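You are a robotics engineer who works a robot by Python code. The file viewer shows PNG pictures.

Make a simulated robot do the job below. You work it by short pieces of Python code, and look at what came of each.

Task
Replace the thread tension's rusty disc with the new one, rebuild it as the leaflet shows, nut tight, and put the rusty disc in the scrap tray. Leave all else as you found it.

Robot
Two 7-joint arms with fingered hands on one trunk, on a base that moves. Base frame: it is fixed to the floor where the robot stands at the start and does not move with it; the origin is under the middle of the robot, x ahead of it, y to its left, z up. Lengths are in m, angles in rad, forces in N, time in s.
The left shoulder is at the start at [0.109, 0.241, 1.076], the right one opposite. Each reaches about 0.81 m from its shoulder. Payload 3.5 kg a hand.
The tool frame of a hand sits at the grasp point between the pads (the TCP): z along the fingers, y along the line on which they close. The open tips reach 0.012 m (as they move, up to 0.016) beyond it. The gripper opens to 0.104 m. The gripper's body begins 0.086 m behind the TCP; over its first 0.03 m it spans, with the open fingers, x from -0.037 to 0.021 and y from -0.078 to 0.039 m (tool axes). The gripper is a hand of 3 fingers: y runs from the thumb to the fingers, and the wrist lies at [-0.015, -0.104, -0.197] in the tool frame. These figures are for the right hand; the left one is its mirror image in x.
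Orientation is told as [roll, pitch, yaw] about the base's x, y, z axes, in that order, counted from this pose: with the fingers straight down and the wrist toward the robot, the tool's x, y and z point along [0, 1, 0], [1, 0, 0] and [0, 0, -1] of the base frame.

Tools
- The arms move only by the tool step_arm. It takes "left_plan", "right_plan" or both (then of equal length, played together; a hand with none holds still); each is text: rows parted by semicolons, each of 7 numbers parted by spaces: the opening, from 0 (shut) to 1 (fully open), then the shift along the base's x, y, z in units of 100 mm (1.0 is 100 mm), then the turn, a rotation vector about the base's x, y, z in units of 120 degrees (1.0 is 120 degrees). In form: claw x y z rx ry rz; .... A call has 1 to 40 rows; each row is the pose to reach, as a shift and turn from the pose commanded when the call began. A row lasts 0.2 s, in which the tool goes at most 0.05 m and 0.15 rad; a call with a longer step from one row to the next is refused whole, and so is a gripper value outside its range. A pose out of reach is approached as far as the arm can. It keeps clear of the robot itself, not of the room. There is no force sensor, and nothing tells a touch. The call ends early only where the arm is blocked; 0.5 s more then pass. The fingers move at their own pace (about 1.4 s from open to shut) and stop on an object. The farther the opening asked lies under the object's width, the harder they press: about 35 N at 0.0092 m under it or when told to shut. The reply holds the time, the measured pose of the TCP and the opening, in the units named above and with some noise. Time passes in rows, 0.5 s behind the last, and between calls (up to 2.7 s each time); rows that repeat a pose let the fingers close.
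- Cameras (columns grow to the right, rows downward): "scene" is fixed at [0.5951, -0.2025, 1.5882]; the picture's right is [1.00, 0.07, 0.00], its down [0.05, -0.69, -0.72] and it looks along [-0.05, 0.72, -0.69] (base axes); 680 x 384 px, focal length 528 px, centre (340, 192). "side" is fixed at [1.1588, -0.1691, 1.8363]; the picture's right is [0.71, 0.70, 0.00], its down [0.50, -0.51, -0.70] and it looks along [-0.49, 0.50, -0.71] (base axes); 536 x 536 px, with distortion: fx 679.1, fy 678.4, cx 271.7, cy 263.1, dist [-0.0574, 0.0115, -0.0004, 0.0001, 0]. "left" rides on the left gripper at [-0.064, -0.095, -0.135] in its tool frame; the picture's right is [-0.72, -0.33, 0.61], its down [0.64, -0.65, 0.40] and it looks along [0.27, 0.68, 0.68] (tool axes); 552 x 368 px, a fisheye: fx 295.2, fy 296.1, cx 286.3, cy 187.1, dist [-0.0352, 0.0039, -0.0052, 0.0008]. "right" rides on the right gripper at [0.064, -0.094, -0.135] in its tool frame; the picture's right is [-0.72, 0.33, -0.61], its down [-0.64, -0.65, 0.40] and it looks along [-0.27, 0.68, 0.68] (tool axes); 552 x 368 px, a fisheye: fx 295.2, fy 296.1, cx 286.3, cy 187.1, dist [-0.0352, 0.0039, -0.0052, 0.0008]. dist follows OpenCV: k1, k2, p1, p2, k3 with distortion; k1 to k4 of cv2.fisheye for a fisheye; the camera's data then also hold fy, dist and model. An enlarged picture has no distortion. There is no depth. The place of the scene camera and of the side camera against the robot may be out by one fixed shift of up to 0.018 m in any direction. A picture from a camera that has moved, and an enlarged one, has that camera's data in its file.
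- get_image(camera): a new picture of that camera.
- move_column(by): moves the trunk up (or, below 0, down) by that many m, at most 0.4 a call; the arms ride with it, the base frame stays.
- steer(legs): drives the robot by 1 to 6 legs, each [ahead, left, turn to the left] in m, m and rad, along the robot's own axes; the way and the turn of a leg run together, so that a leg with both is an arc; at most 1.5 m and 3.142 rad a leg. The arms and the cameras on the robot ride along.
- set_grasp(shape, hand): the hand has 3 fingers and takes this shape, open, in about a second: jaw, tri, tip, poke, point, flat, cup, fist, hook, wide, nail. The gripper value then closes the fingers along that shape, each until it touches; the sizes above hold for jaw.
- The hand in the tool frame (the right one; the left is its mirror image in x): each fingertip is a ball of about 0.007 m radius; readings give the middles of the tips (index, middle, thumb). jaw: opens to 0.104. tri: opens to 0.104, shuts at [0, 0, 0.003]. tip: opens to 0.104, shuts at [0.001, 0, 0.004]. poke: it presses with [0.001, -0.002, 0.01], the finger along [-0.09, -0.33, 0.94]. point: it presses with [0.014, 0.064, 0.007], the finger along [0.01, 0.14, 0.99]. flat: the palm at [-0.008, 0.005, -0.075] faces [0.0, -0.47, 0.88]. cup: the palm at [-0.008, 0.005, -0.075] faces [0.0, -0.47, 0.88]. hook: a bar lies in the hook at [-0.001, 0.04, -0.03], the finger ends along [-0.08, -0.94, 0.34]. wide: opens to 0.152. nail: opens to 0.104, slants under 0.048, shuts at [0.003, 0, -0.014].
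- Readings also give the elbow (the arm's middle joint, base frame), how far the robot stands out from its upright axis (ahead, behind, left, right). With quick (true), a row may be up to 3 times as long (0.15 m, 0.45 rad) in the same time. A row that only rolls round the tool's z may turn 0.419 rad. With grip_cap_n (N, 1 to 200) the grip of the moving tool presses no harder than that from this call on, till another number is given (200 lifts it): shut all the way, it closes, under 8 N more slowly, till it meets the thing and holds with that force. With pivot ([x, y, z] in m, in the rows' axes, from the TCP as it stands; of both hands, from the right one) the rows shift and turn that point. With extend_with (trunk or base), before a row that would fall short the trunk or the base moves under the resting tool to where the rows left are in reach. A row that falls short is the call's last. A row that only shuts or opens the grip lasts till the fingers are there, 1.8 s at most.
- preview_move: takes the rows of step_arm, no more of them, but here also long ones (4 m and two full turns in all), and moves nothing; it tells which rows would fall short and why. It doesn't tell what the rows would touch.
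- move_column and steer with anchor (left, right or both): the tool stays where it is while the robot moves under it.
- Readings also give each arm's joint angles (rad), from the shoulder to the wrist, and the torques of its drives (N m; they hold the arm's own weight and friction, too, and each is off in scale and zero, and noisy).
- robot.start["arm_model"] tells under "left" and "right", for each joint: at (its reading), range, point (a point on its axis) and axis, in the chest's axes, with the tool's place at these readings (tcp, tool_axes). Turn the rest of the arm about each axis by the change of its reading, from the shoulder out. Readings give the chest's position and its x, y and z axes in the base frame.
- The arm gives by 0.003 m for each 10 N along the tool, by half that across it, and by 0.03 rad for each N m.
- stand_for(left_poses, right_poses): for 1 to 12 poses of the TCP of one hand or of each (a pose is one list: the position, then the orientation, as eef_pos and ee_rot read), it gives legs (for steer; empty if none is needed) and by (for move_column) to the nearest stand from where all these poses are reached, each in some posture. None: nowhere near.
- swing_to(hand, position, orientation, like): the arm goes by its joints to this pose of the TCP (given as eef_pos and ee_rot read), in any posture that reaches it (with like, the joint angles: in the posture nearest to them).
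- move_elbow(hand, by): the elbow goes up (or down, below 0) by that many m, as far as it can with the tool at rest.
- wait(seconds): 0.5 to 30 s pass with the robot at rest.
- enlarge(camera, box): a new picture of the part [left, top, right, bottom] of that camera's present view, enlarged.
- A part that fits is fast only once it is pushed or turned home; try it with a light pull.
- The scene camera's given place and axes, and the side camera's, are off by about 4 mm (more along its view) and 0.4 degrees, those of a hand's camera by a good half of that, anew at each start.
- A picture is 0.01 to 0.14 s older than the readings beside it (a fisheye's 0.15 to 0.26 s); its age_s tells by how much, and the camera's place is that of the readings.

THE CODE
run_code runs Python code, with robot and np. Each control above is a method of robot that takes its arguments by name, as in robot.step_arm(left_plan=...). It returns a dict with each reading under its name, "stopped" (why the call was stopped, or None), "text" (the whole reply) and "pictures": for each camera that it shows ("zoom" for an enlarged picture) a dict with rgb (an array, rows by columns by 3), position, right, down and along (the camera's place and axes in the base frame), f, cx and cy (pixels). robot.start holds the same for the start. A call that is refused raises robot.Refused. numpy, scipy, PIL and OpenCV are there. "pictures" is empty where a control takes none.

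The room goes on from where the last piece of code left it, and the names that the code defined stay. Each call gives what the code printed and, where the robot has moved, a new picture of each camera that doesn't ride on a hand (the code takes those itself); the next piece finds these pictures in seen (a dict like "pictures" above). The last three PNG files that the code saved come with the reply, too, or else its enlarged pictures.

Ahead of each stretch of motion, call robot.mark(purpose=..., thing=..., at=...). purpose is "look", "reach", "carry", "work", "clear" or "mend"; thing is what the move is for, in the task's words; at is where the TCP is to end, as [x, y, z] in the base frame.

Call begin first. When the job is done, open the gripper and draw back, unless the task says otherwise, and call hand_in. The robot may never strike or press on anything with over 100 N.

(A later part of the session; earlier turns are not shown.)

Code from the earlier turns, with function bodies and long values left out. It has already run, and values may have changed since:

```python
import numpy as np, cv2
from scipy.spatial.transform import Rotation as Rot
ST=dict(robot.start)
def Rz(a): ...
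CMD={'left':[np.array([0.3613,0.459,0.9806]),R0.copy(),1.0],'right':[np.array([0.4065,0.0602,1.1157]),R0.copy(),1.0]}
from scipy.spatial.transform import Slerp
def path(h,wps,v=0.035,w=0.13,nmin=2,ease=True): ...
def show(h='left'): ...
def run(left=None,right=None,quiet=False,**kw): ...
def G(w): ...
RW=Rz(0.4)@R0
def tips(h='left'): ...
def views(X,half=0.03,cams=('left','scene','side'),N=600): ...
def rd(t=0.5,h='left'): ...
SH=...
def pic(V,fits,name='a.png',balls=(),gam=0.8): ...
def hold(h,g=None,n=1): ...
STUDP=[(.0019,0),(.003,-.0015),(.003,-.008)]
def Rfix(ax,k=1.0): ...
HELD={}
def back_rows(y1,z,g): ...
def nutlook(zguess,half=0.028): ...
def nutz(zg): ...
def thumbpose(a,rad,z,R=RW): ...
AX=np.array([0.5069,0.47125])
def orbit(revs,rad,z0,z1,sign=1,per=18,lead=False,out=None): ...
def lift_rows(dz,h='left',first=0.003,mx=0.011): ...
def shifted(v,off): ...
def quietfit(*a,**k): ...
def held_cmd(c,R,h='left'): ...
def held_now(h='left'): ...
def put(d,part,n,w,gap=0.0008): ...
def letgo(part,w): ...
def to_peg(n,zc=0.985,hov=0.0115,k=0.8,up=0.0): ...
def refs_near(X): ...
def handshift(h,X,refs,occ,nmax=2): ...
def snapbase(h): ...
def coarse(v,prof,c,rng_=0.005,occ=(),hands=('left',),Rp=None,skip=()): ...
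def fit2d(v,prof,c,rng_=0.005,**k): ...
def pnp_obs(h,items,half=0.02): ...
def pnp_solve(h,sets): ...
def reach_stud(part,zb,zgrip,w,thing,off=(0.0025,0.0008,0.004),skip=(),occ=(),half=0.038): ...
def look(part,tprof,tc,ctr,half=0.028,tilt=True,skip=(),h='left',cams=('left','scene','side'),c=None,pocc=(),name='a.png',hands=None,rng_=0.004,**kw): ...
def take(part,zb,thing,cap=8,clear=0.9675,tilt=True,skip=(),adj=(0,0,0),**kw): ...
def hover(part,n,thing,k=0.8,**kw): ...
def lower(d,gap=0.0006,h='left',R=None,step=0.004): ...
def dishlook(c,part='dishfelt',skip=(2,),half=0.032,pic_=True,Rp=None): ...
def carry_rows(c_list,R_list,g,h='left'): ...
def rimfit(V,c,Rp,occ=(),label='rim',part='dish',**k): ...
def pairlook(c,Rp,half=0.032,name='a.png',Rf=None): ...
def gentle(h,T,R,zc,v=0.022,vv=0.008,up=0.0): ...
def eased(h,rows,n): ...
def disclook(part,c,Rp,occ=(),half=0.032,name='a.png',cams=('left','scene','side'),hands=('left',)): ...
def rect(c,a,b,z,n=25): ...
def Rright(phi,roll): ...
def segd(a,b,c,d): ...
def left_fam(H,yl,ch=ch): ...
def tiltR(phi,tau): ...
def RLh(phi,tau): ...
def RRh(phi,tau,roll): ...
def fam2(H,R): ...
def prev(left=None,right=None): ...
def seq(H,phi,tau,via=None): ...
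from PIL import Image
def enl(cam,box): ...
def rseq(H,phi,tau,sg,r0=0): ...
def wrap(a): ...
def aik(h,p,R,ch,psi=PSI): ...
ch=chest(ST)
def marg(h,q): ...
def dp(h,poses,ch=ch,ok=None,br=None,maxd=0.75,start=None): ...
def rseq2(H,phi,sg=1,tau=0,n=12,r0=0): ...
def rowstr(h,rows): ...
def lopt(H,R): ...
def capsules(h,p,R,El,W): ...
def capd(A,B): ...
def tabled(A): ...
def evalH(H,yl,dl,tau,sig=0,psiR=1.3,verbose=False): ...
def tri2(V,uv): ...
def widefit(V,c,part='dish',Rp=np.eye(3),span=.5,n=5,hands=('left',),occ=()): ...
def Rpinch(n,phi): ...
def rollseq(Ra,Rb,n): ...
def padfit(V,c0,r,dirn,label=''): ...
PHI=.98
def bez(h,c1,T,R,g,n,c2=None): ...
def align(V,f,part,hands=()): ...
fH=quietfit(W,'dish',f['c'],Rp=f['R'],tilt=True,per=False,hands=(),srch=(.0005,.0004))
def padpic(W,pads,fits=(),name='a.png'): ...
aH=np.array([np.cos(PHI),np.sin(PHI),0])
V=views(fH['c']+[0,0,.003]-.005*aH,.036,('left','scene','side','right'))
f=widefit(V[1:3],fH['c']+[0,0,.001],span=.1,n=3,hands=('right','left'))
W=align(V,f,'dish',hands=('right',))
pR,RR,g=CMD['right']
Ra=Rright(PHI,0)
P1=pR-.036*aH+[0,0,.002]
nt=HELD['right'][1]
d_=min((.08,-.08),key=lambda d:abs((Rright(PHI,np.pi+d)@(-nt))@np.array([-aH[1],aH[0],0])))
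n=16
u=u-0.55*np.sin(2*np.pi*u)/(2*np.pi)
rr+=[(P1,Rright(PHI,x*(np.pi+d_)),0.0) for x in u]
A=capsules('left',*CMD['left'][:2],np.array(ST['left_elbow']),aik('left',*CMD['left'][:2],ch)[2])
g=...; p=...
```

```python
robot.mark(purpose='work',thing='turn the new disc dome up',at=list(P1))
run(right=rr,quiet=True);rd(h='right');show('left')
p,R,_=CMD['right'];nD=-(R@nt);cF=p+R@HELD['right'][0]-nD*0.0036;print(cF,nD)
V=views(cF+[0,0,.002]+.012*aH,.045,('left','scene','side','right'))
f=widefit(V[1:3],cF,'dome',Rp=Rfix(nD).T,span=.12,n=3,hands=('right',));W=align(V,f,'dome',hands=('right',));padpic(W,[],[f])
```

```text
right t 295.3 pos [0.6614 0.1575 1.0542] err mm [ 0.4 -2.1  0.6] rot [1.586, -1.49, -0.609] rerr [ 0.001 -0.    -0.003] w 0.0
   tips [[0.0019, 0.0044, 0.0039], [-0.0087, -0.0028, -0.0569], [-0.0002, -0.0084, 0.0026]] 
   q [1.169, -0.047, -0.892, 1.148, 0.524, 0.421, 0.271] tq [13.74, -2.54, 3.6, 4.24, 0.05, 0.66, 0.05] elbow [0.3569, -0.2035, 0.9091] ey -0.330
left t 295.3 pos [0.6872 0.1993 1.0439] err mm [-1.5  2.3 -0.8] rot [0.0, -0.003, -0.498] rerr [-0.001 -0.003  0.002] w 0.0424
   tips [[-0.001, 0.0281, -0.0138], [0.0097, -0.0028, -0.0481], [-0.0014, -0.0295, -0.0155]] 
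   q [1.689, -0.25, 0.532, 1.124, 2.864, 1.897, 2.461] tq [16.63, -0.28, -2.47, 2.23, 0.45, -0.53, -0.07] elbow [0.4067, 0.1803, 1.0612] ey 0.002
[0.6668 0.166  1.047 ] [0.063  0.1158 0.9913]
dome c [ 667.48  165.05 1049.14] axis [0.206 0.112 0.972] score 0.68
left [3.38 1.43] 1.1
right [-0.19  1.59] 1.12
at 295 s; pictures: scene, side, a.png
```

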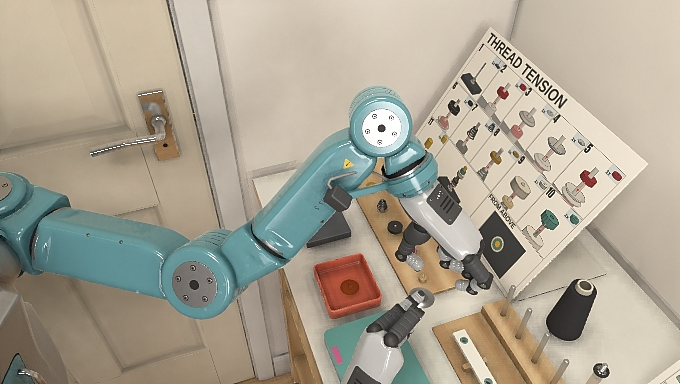

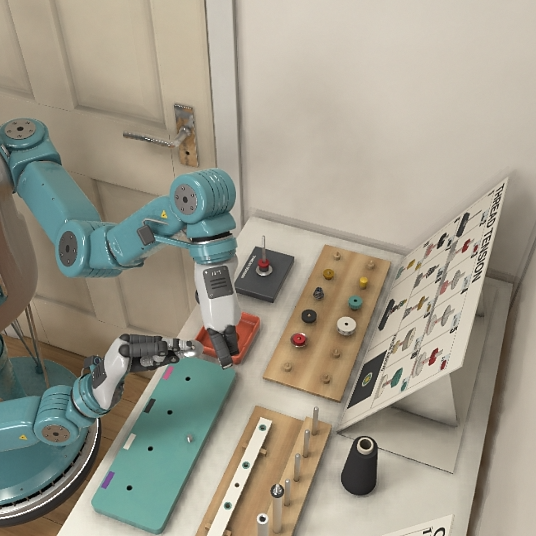

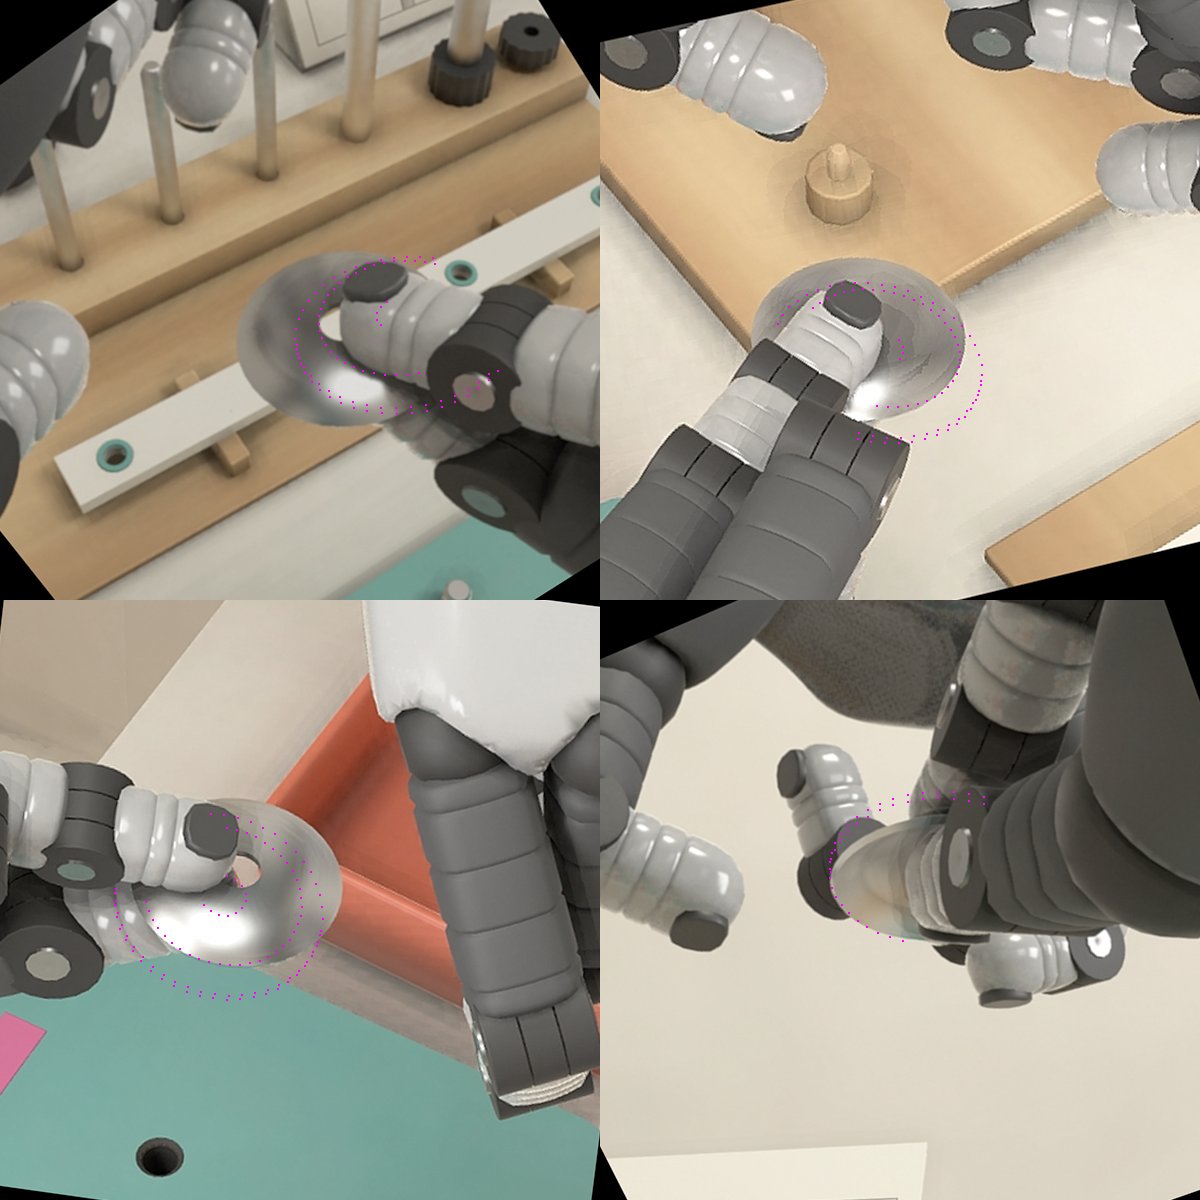

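```python
c0=tri2(V[1:3],[(260,339),(238,282)]);print(c0)
SH['rim']=np.array([[15.8,1.2],[15.8,0]])/1000
f=widefit(V[1:3],c0-[0,0,.0006],'rim',span=.2,n=3,hands=('right',));W=align(V,f,'rim',hands=('right',))
fF=quietfit(W,'rim',f['c'],Rp=f['R'],tilt=True,per=False,hands=('right',),srch=(.0006,.0004,.0004));print(fF['c'],fF['R'][:,2],'a',fF['R'][:,2]@aH,'left',fF['R'][:,2]@[-aH[1],aH[0],0])
held_cmd(fF['c'],fF['R'],'right')
t=tips();yL=CMD['left'][1][:,1];V2=views((t[0]+t[2])/2,.045,('left','scene','side','right'))
W2=[shifted(v,(-(w['position']-v0['position'])@v0['right'],-(w['position']-v0['position'])@v0['down'])) for v,w,v0 in zip(V2,W,V)]
th=padfit([W2[0],W2[1],W2[3]],t[2]+[0,.001,0],.0078,yL,'thumb');ix=padfit([W2[0],W2[1],W2[3]],t[0]+[0,.001,.001],.0066,-yL,'index');print((th-t[2])*1e3,(ix-t[0])*1e3)
padpic(W,[],[fF]);padpic(W2,[(th,.0078),(ix,.0066)],[fF],'b.png')
```

```text
[0.666  0.1698 1.0498]
rim c [ 665.79  169.74 1048.94] axis [0.048 0.075 0.996] score 1.81
left [-0.76  0.16] 1.56
right [0.08 1.67] 1.35
[0.6658 0.1697 1.0489] [0.0415 0.065  0.997 ] a 0.07712904334134674 left 0.0017342762507923735
  in tool [ 1.23 -4.83 11.05] [0.081 0.994 0.077]
thumb [ 661.86  212.95 1059.61]
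index [ 712.26  185.45 1058.77]
[1.2896 0.7715 0.3   ] [0.8907 0.4277 0.9904]
at 295 s; pictures: a.png, b.png
```

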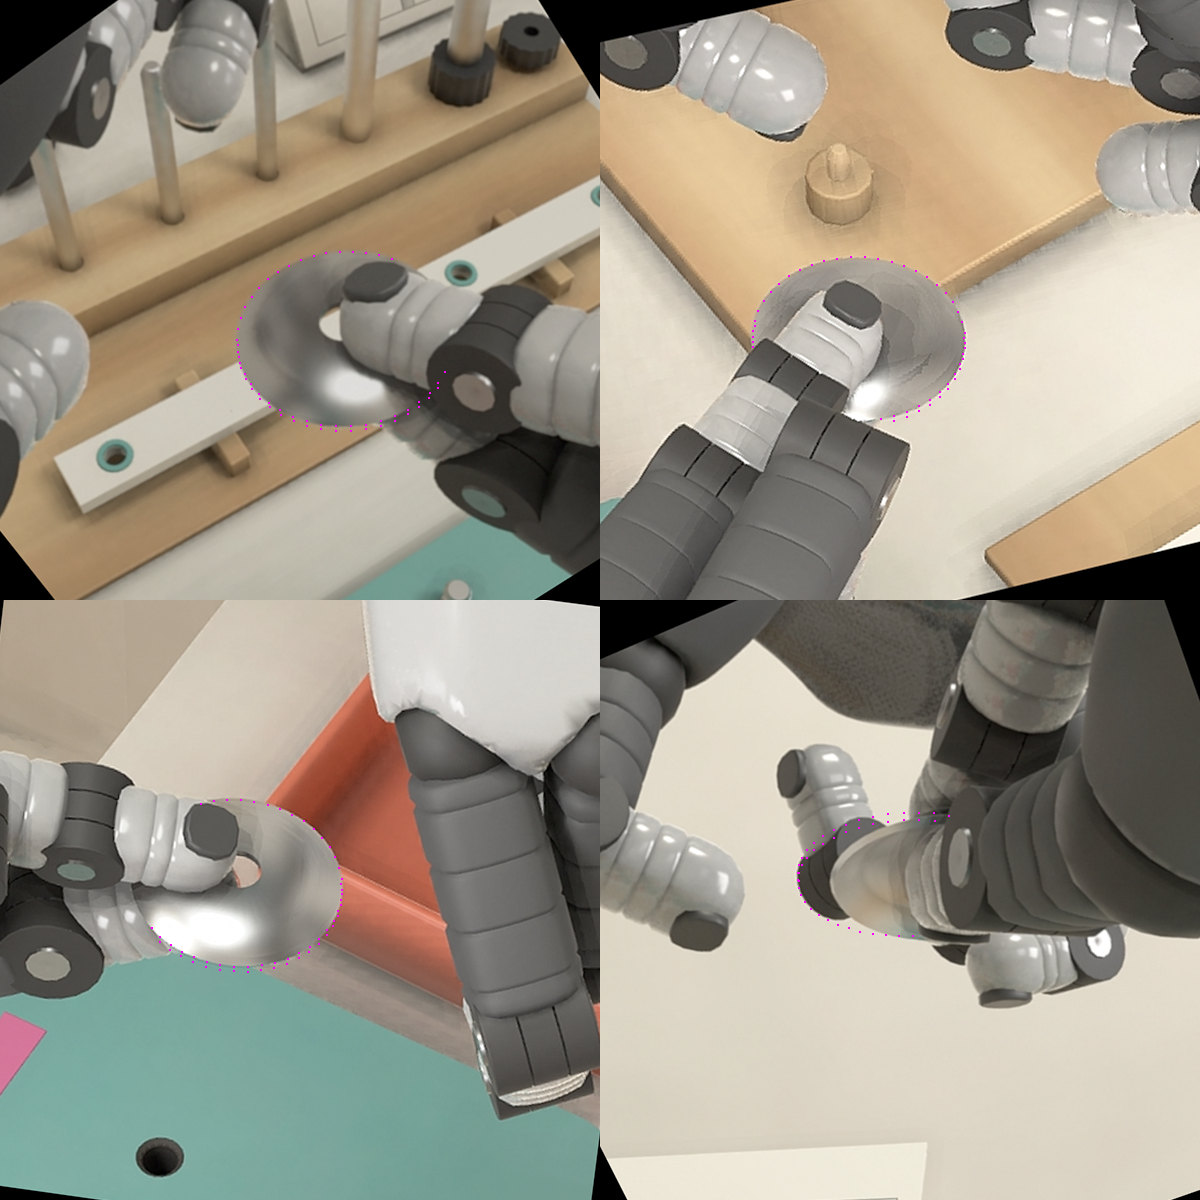

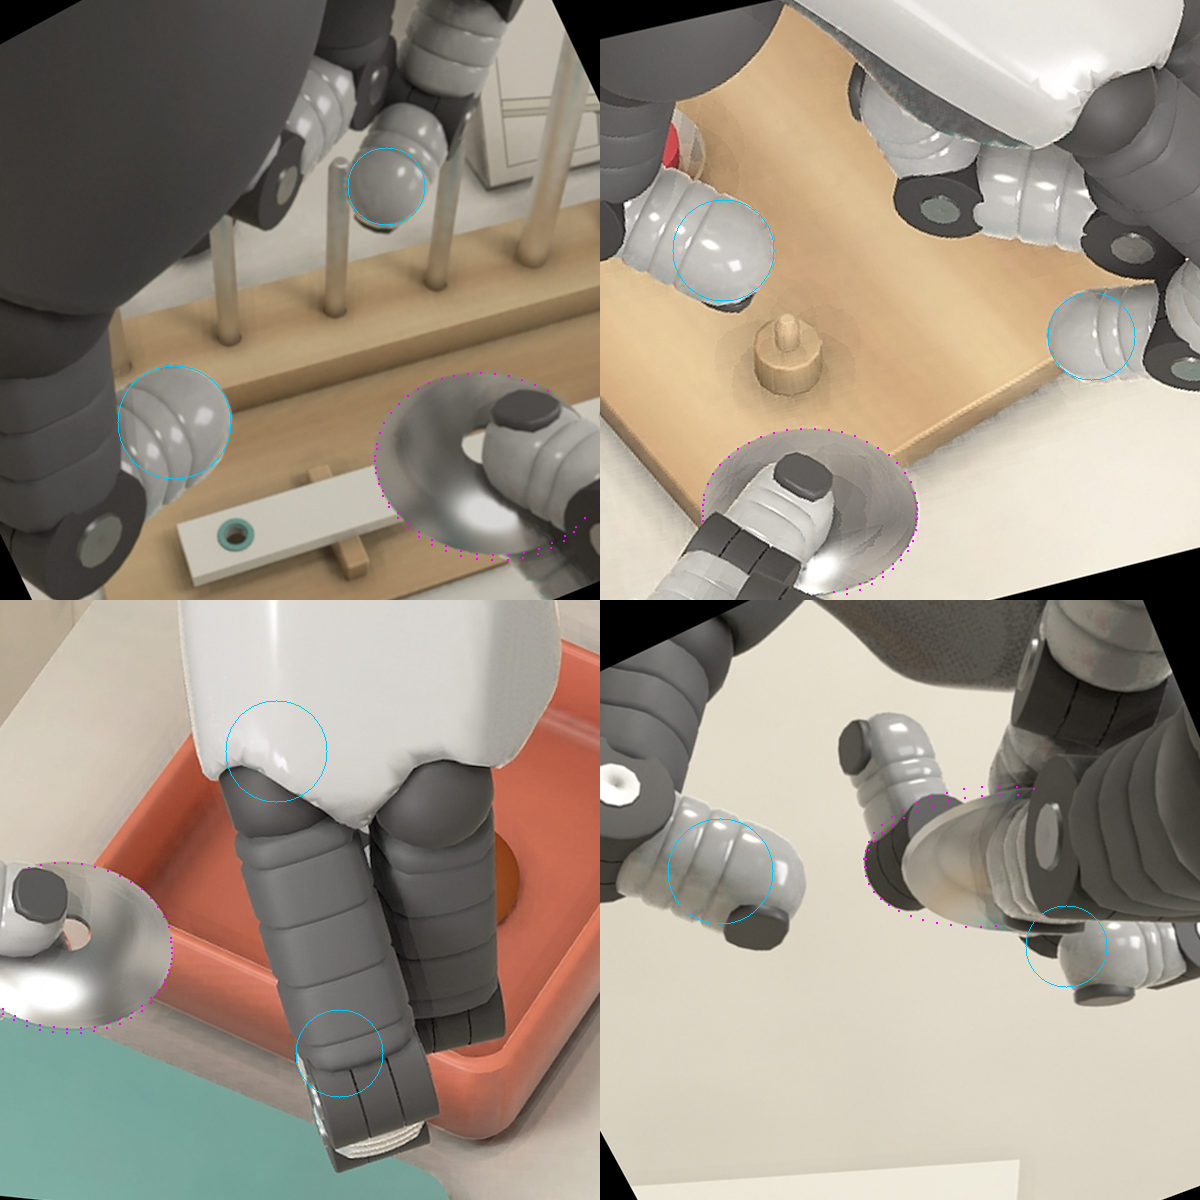

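```python
pR,RR,g=CMD['right'];Rn=Rfix(fF['R'][:,2],.9)@RR;cT=np.array([.6858,.1987,1.0535]);TR=cT-Rn@HELD['right'][0];print(TR-pR)
sl=Slerp([0,1],Rot.from_matrix(np.array([RR,Rn])));dl=TR-pR
rr=[(pR+dl*[s,s,min(1,s*1.8)],sl(min(1,s*1.6)).as_matrix(),0.0) for s in(.08,.25,.48,.7,.87,.97,1)]
print(prev(right=rr));o=aik('right',TR,Rn,ch,np.array([.5,.8]));print([tabled(capsules('right',TR,Rn,e,o[2])) for e in o[1]],o[2])
robot.mark(purpose='carry',thing='new disc back to the left hand',at=list(TR))
run(right=rr,quiet=True);rd(h='right');show('left')
V=views(cT+[0,0,.003],.042,('left','scene','side','right'))
def rel2(V,c,Rp,part='rim',hands=('right',)):
    """disc and left pads in the left and scene views"""
    out={}
    for v in V:
        t=fit2d(v,part,c,0.003,hands=hands,Rp=Rp);e=t['c']-c;out[v['cam']]=(e@v['right'],e@v['down']);print(v['cam'],np.round(np.array(out[v['cam']])*1e3,2),round(t['score'],2))
    return out
Rd=Rfix(Rn@HELD['right'][1]).T
f=quietfit(V[:3],'rim',cT,Rp=Rd,tilt=False,per=False,hands=('right','left'),srch=(.002,.001,.0006,.0004));print(f['c'])
th2=padfit(V[:2],th,.0078,yL,'thumb');ix2=padfit(V[:2],ix,.0066,-yL,'index');padpic(V,[(th2,.0078),(ix2,.0066)],[f])
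RL=CMD['left'][1];print('pads - disc in left tool axes',RL.T@(th2-f['c'])*1e3,RL.T@(ix2-f['c'])*1e3)
```

```text
[0.0198 0.0287 0.0038]
every row is in reach
[np.float64(0.020682597779767102), np.float64(0.020682597779767102)] [0.5807 0.0273 0.9386]
right t 297.4 pos [0.6801 0.1878 1.0576] err mm [-0.7 -0.6  0.2] rot [2.269, -1.463, -1.288] rerr [ 0.     0.001 -0.002] w 0.0
   tips [[0.0019, 0.0044, 0.0039], [-0.0087, -0.0028, -0.0569], [-0.0002, -0.0084, 0.0026]] 
   q [1.332, -0.176, -1.054, 0.789, 0.703, 0.686, 0.255] tq [13.64, -2.2, 3.69, 3.96, 0.16, 0.56, 0.05] elbow [0.3711, -0.1632, 0.9511] ey -0.298
left t 297.4 pos [0.6871 0.1993 1.0439] err mm [-1.6  2.3 -0.8] rot [-0.002, -0.003, -0.498] rerr [-0.003 -0.002  0.002] w 0.0424
   tips [[-0.001, 0.0281, -0.0138], [0.0097, -0.0028, -0.0481], [-0.0014, -0.0295, -0.0155]] 
   q [1.688, -0.25, 0.532, 1.124, 2.866, 1.895, 2.461] tq [16.83, -0.54, -2.58, 2.39, 0.43, -0.56, -0.08] elbow [0.4073, 0.1794, 1.0608] ey 0.001
[0.6854 0.1995 1.054 ]
thumb [ 661.9   213.78 1058.78]
index [ 712.51  186.23 1057.69]
pads - disc in left tool axes [  1.2555 -27.4626  -4.7645] [ 1.3376 30.1558 -3.6677]
at 297 s; pictures: scene, side, a.png
```

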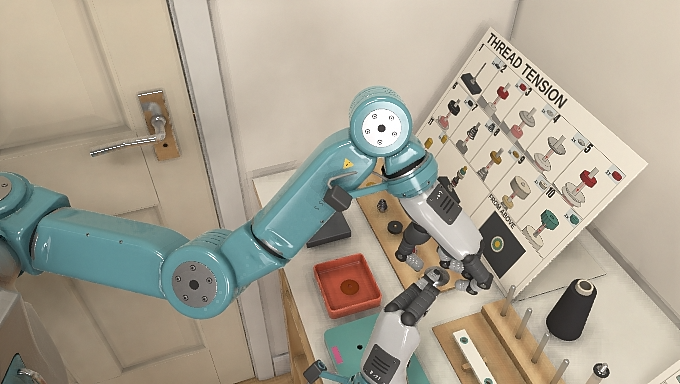

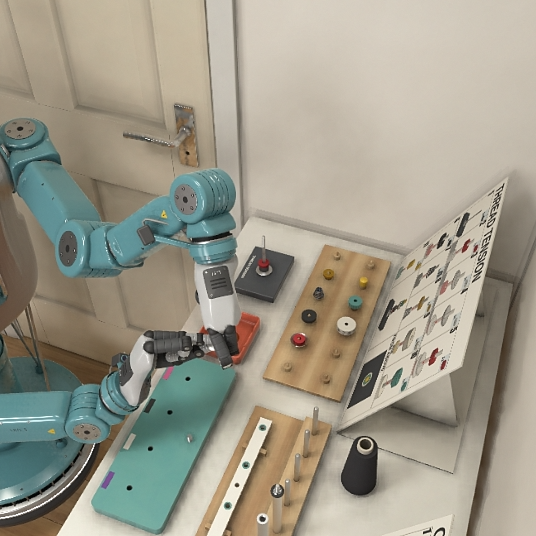

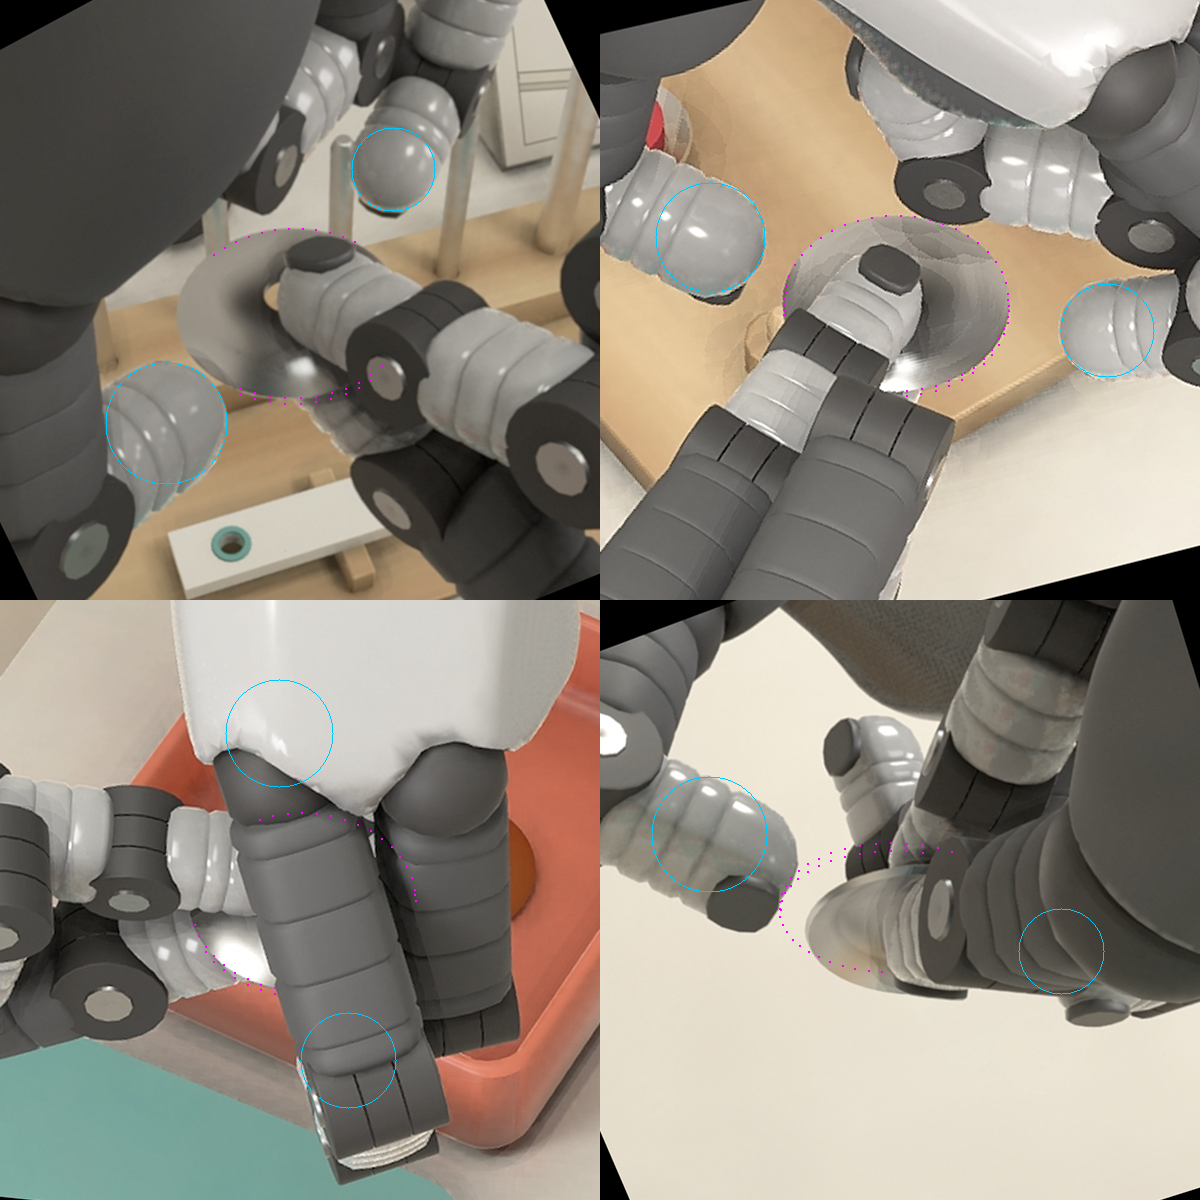

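```python
p,R,g=CMD['left'];p=p+[0,0,.0015]
robot.mark(purpose='reach',thing='new disc, dome up',at=list(p))
run([(p,R,g),(p,R,g),(p,R,0.0)],quiet=True,grip_cap_n=3);show('left');show('right')
V=views(cT+[0,0,.003],.036,('left','scene','side','right'))
f=quietfit(V[:2],'rim',f['c'],Rp=Rd,tilt=True,per=False,hands=('right',),srch=(.002,.001,.0006,.0004));print(f['c'],f['R'][:,2])
t=tips();th2=padfit(V[:2],t[2]+[.001,.001,0],.0078,yL,'thumb');ix2=padfit(V[:2],t[0]+[.001,.001,0],.0066,-yL,'index');padpic(V,[(th2,.0078),(ix2,.0066)],[f])
print('pads - disc in left tool axes',RL.T@(th2-f['c'])*1e3,RL.T@(ix2-f['c'])*1e3)
```

```text
left t 299.3 pos [0.6894 0.1961 1.0467] err mm [ 0.7 -0.9  0.5] rot [-0.002, -0.003, -0.498] rerr [-0.003 -0.002  0.002] w 0.0239
   tips [[-0.0018, 0.017, -0.0129], [0.0092, -0.0029, -0.0505], [-0.0027, -0.0215, -0.0141]] 
   q [1.695, -0.25, 0.532, 1.119, 2.864, 1.895, 2.464] tq [16.4, -0.47, -2.34, 2.25, 0.38, -0.51, -0.04] elbow [0.4042, 0.1796, 1.0631] ey 0.002
right t 299.3 pos [0.6802 0.1877 1.0572] err mm [-0.6 -0.7 -0.2] rot [2.264, -1.462, -1.281] rerr [0.001 0.002 0.   ] w 0.0
   tips [[0.0018, 0.0048, 0.0051], [-0.0087, -0.0028, -0.0569], [0.0009, -0.0065, 0.0029]] 
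   q [1.33, -0.176, -1.054, 0.789, 0.703, 0.684, 0.255] tq [14.94, -3.0, 3.56, 4.21, 0.17, 0.75, 0.11] elbow [0.3711, -0.1632, 0.9511] ey -0.298
[0.6854 0.1999 1.0532] [0.0258 0.06   0.9979]
thumb [ 670.49  206.76 1061.82]
index [ 703.45  187.43 1061.06]
pads - disc in left tool axes [ -1.0937 -16.3514  -8.6094] [-2.2504 21.8415 -7.8536]
at 299 s; pictures: scene, side, a.png
```

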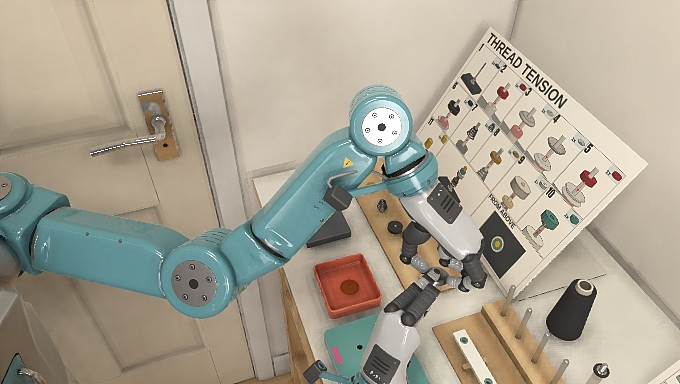

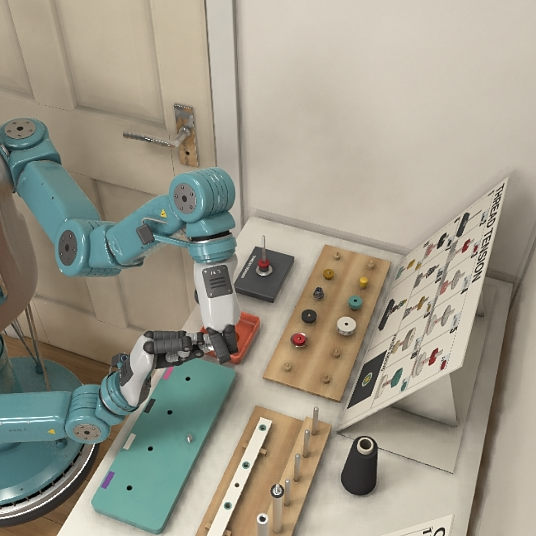

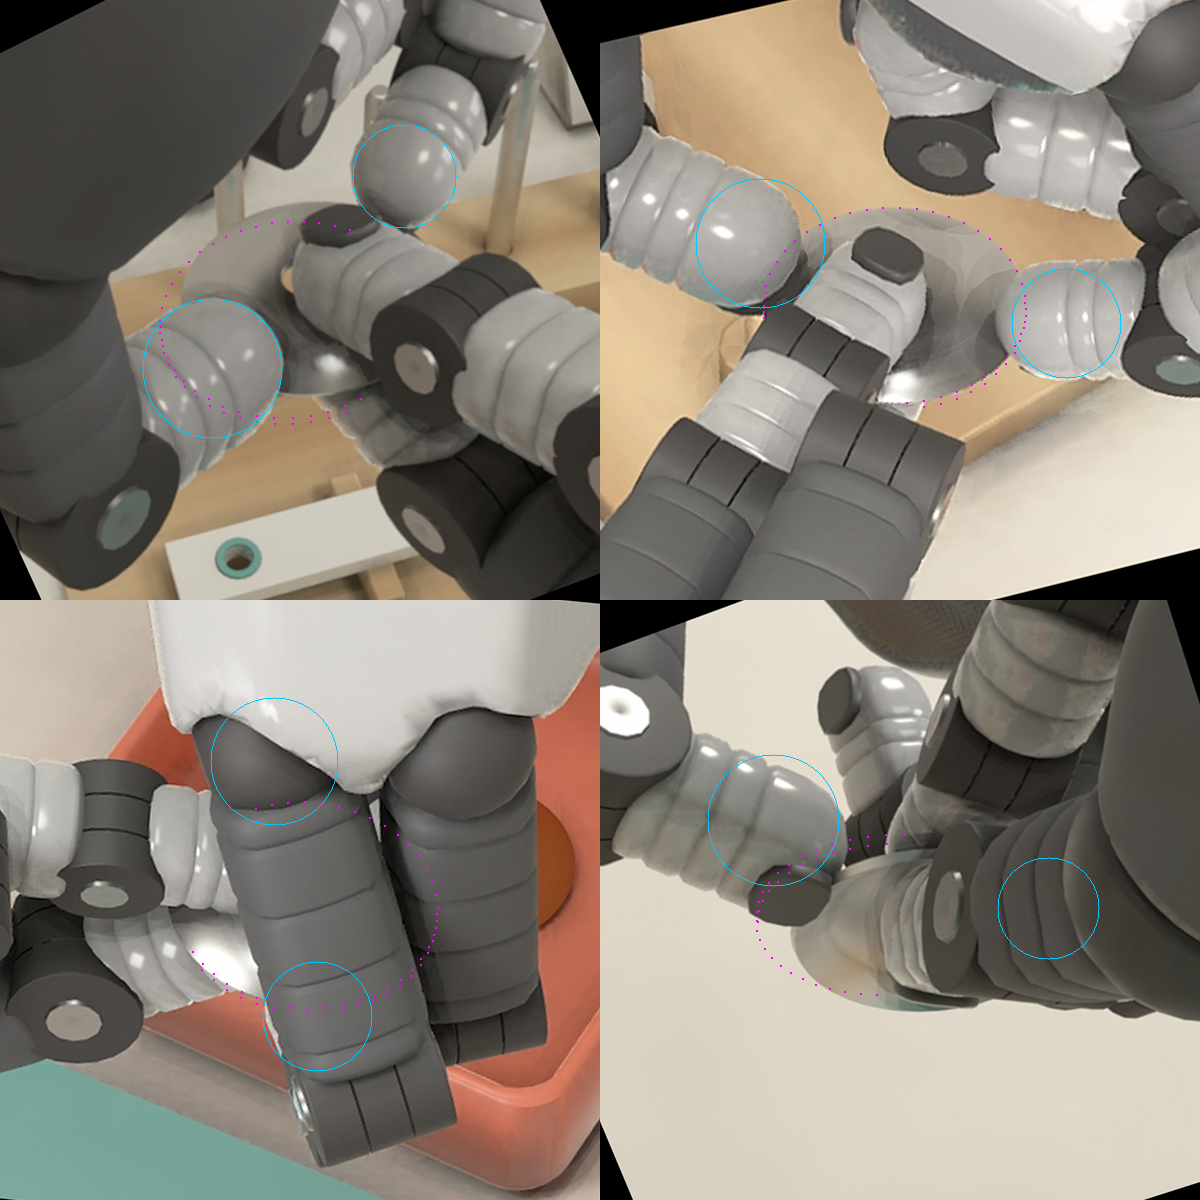

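```python
cc=f['c'];rows=[]
for c in(cc-.016*yL+[0,0,.002],cc+.016*yL+[0,0,.002]):
    Wv=views(c,.014,('left','scene','right'),N=450);rows.append(np.hstack([(255*(v['rgb']/255.)**.7) for v in Wv]))
Image.fromarray(np.vstack(rows).astype(np.uint8)).save('a.png')
```

```text
at 299 s; pictures: a.png
```

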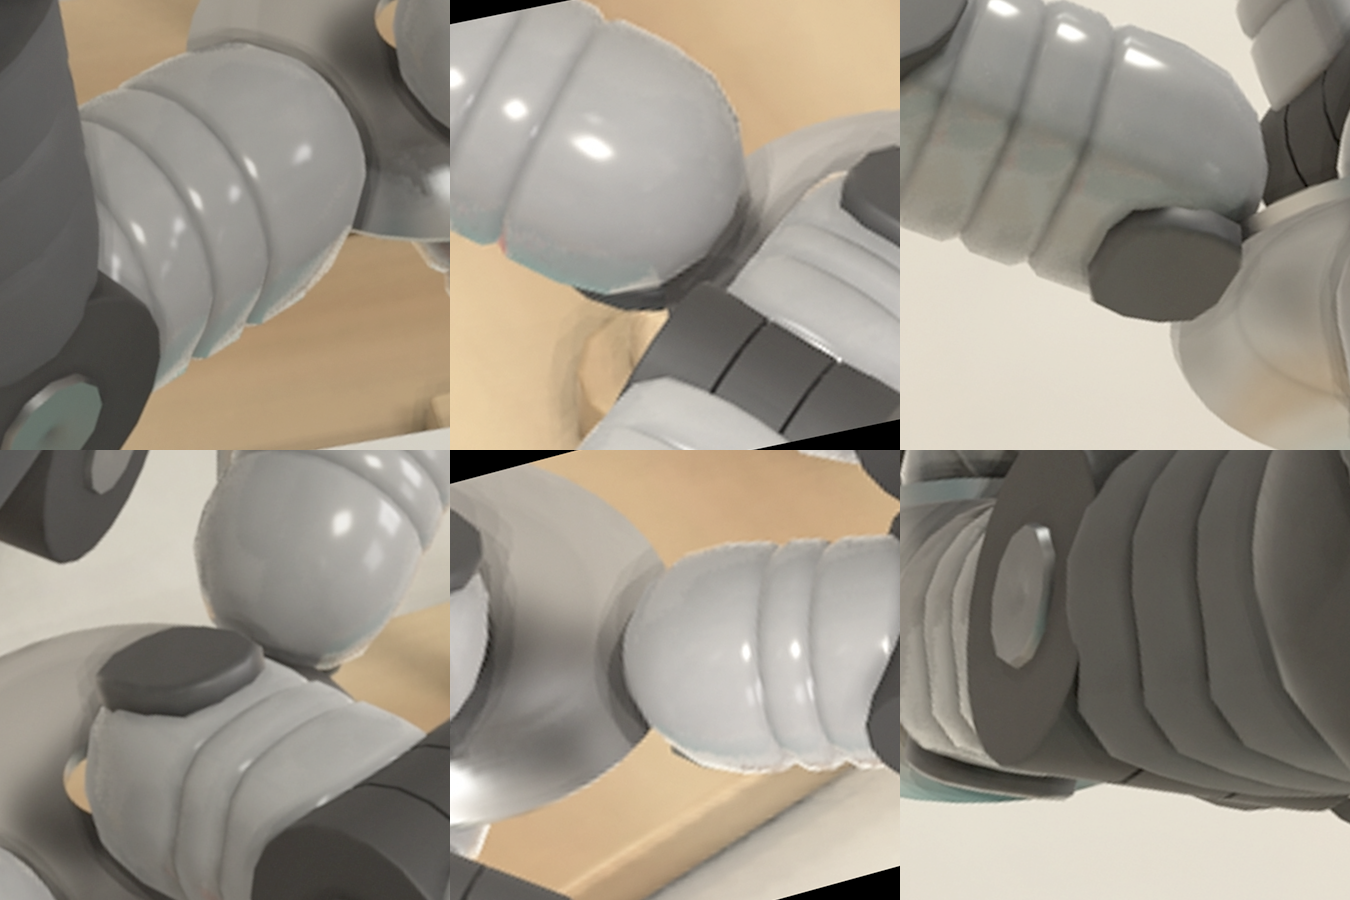

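```python
robot.mark(purpose='clear',thing='new disc (right hand lets go)',at=list(CMD['right'][0]))
run(right=hold('right',G(.014)),quiet=True);show('left');show('right')
V=views(cT+[0,0,.003],.036,('left','scene','side','right'))
f2=quietfit(V[1:2],'rim',f['c'],Rp=np.eye(3),tilt=True,per=False,hands=('right',),srch=(.002,.001,.0006,.0004));print(f2['c'],f2['R'][:,2]);padpic(V,[],[f2])
```

```text
left t 300.8 pos [0.6895 0.196  1.0463] err mm [ 0.8 -1.   0.1] rot [-0.002, -0.003, -0.498] rerr [-0.003 -0.002  0.002] w 0.0236
   tips [[-0.0018, 0.017, -0.0129], [0.0088, -0.0027, -0.0513], [-0.0027, -0.0215, -0.0141]] 
   q [1.693, -0.25, 0.532, 1.119, 2.864, 1.895, 2.463] tq [16.67, -0.75, -2.45, 2.45, 0.45, -0.52, -0.08] elbow [0.4046, 0.1799, 1.0635] ey 0.002
right t 300.8 pos [0.6801 0.1878 1.0576] err mm [-0.7 -0.6  0.2] rot [2.27, -1.462, -1.288] rerr [ 0.001  0.001 -0.001] w 0.0137
   tips [[0.0011, 0.0139, 0.0038], [-0.0086, -0.0033, -0.0505], [-0.0002, -0.0149, 0.003]] 
   q [1.332, -0.176, -1.054, 0.789, 0.703, 0.686, 0.255] tq [14.03, -3.3, 3.49, 3.95, 0.16, 0.56, 0.05] elbow [0.3711, -0.1632, 0.9511] ey -0.298
[0.685  0.2002 1.0517] [-0.0667  0.0243  0.9975]
at 301 s; pictures: scene, side, a.png
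```

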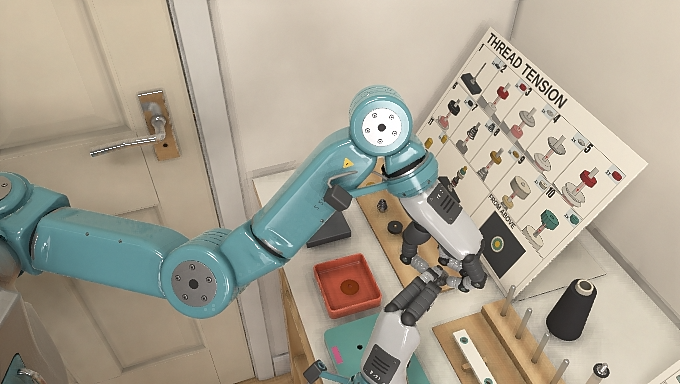

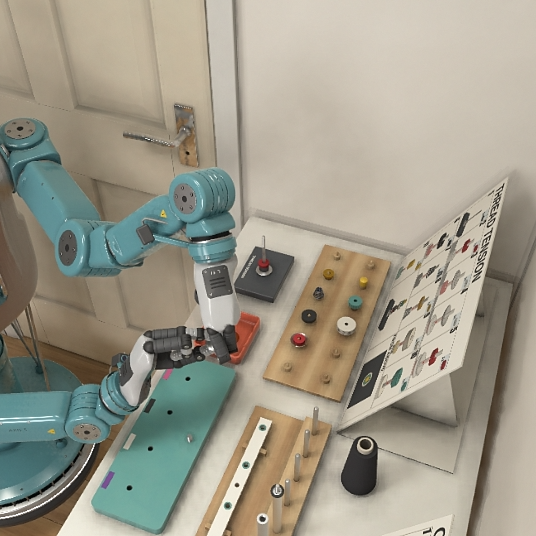

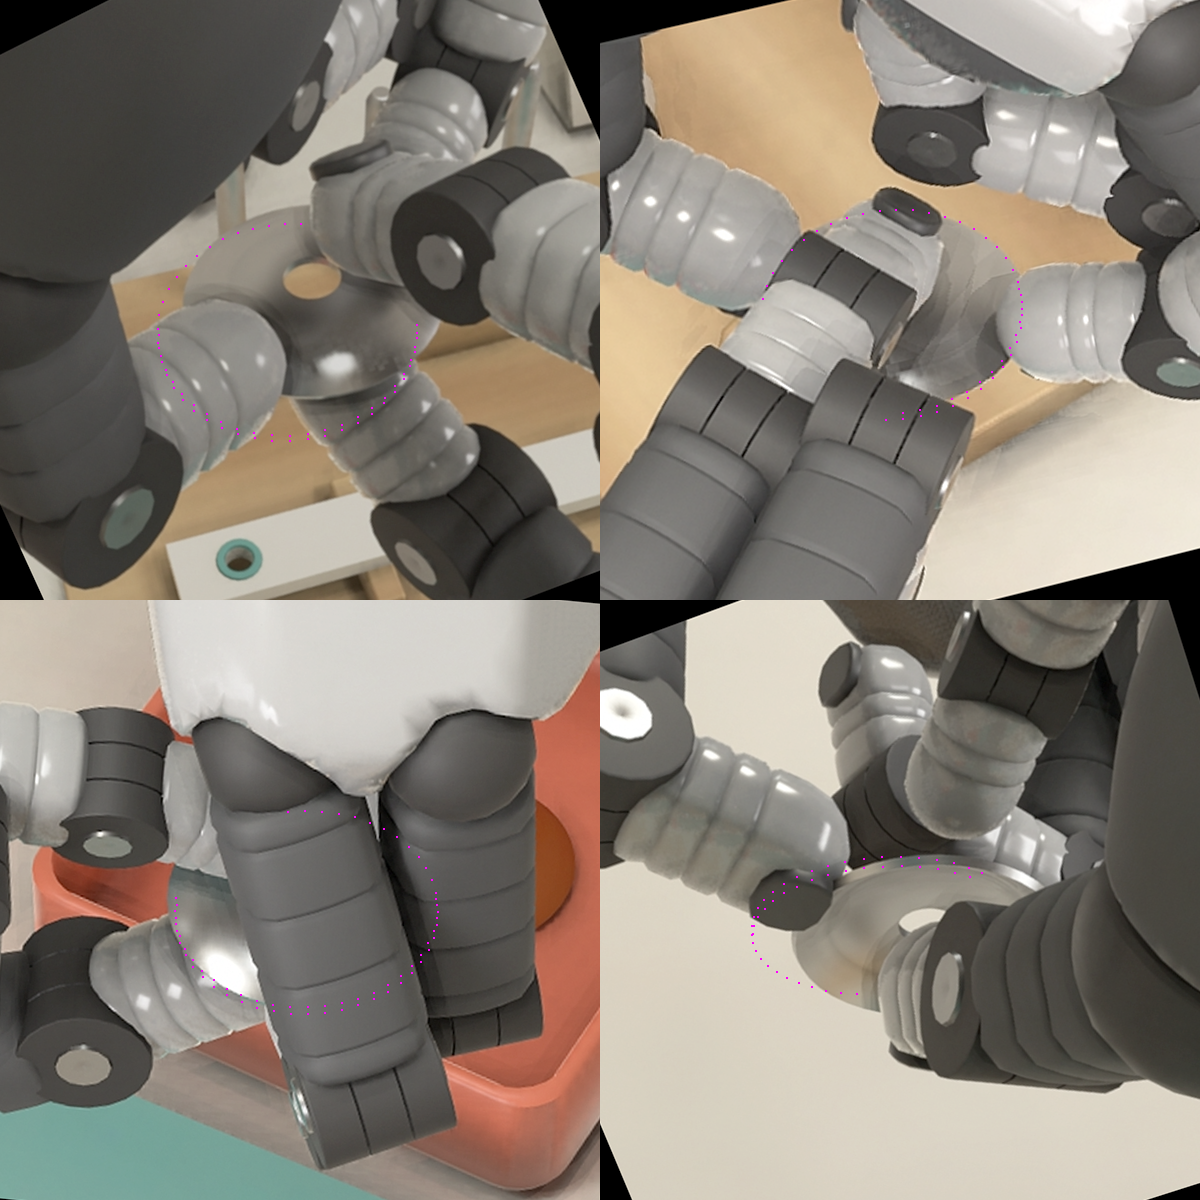

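```python
HELD['left']=(np.array([-.0005,-.001,-.0070]),np.array([0,0,-1.]))
pR,RR,g=CMD['right'];P2=pR-.045*aH+[0,0,-.003]
r1=[(pR-s*aH+[0,0,-z],RR,g) for s,z in((.002,.0012),(.008,.002),(.018,.0025),(.03,.003),(.045,.003))]
TS=np.r_[AX,.970]-RW@HELD['left'][0]
l=bez('left',[.65,.27,1.035],TS,RW,0.0,19,[.53,.46,1.025])
sv_=CMD['right'];CMD['right']=[P2,RR,g];PRK=np.array([.57,-.04,1.075]);r2=bez('right',P2-.08*aH,PRK,Rz(-.15)@RR,1.0,13);CMD['right']=sv_
print(prev(left=hold('left',None,5)+l,right=r1+r2))
for p,R,_ in l[::3]:
    o=lopt(p,R);print(np.round(p,3),np.round(o[0],2),np.round(o[1],2))
print(TS)
```

```text
every row is in reach
[0.686 0.202 1.045] 0.09 [ 1.73 -0.31  0.66  1.14  2.72  1.88  2.39]
[0.671 0.228 1.042] 0.08 [ 2.63 -0.31  2.49  1.27  1.24  1.02  2.02]
[0.639 0.283 1.035] 0.1 [ 2.7  -0.31  2.43  1.48  1.28  0.96  1.96]
[0.591 0.358 1.023] 0.15 [ 2.79 -0.23  2.42  1.7   1.26  0.81  1.93]
[0.546 0.426 1.004] 0.2 [ 2.76 -0.2   2.26  1.84  1.38  0.78  1.84]
[0.518 0.463 0.981] 0.23 [ 2.73 -0.16  2.21  1.92  1.49  0.73  1.77]
[0.508 0.472 0.963] 0.26 [ 2.71 -0.14  2.21  1.97  1.57  0.69  1.72]
[0.5076 0.4721 0.963 ]
at 301 s; pictures: scene, side
```

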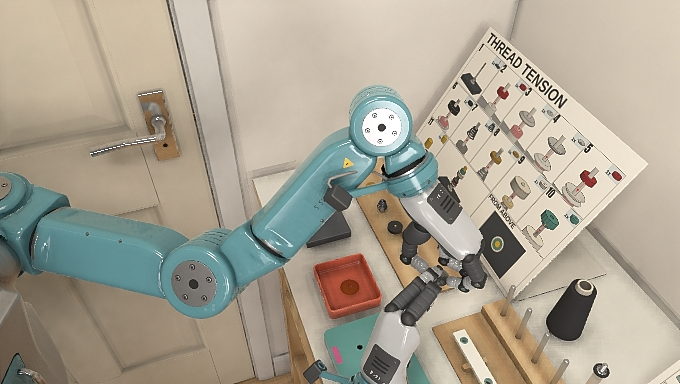

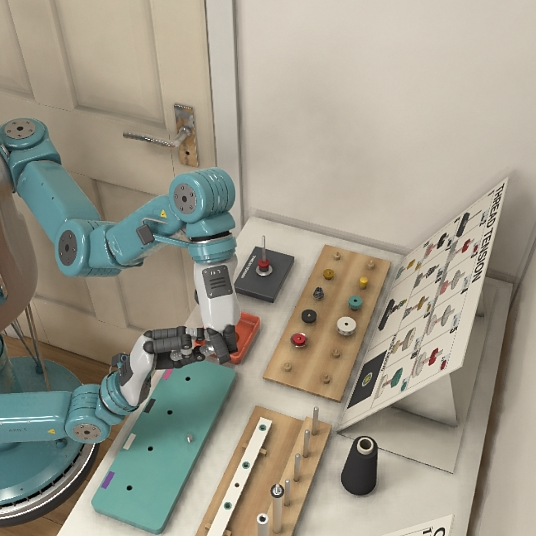

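```python
robot.mark(purpose='clear',thing='new disc (right hand draws back)',at=list(P2))
run(right=r1,quiet=True);print(ST['left_width'])
if ST['left_width']>0.02:
    robot.mark(purpose='carry',thing='new disc, dome up, onto the stud',at=list(TS))
    run(l,r2,quiet=True);rd();show('right')
    V=views(np.r_[AX,.97],.036)
    f=widefit(V[1:],np.r_[AX,.97],'rim',span=.1,n=3,hands=());held_cmd(f['c'],f['R']);W=align(V,f,'rim');pic(W,[f,dict(c=np.r_[AX,.961],R=np.eye(3),prof=STUDP,occ=[(SH['dome'],f['c'])],balls=[])],'a.png');print((f['c']-np.r_[AX,.961])*1e3)
```

```text
0.0236
left t 307.0 pos [0.508  0.473  0.9634] err mm [0.4 0.9 0.4] rot [-0.002, -0.001, 0.402] rerr [-0.001 -0.002  0.002] w 0.0236
   tips [[-0.0018, 0.017, -0.0129], [0.0088, -0.0027, -0.0513], [-0.0027, -0.0215, -0.0141]] 
   q [1.398, -0.065, 0.836, 1.965, 2.473, 2.012, 2.307] tq [13.25, 1.04, -3.79, 0.84, 0.46, -0.5, -0.06] elbow [0.3928, 0.2418, 0.9645] ey 0.064
right t 307.0 pos [ 0.5686 -0.041   1.074 ] err mm [-1.4 -1.  -1. ] rot [2.257, -1.459, -1.424] rerr [0.004 0.003 0.   ] w 0.0905
   tips [[0.0002, 0.0579, 0.0028], [-0.0086, -0.0036, -0.0472], [0.0001, -0.0586, 0.0014]] 
   q [0.78, 0.51, -0.668, 2.007, 1.154, 0.279, -0.314] tq [9.55, 1.45, 4.06, 3.7, 0.1, 0.52, 0.08] elbow [0.2671, -0.372, 0.8512] ey -0.448
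rim c [505.68 471.03 970.55] axis [-0.024  0.071  0.997] score 1.34
  in tool [-0.23 -2.21 -7.55] [ 0.074  0.006 -0.997]
left [-0.52 -1.68] 1.4
[-1.224  -0.2217  9.5462]
at 308 s; pictures: scene, side, a.png
```

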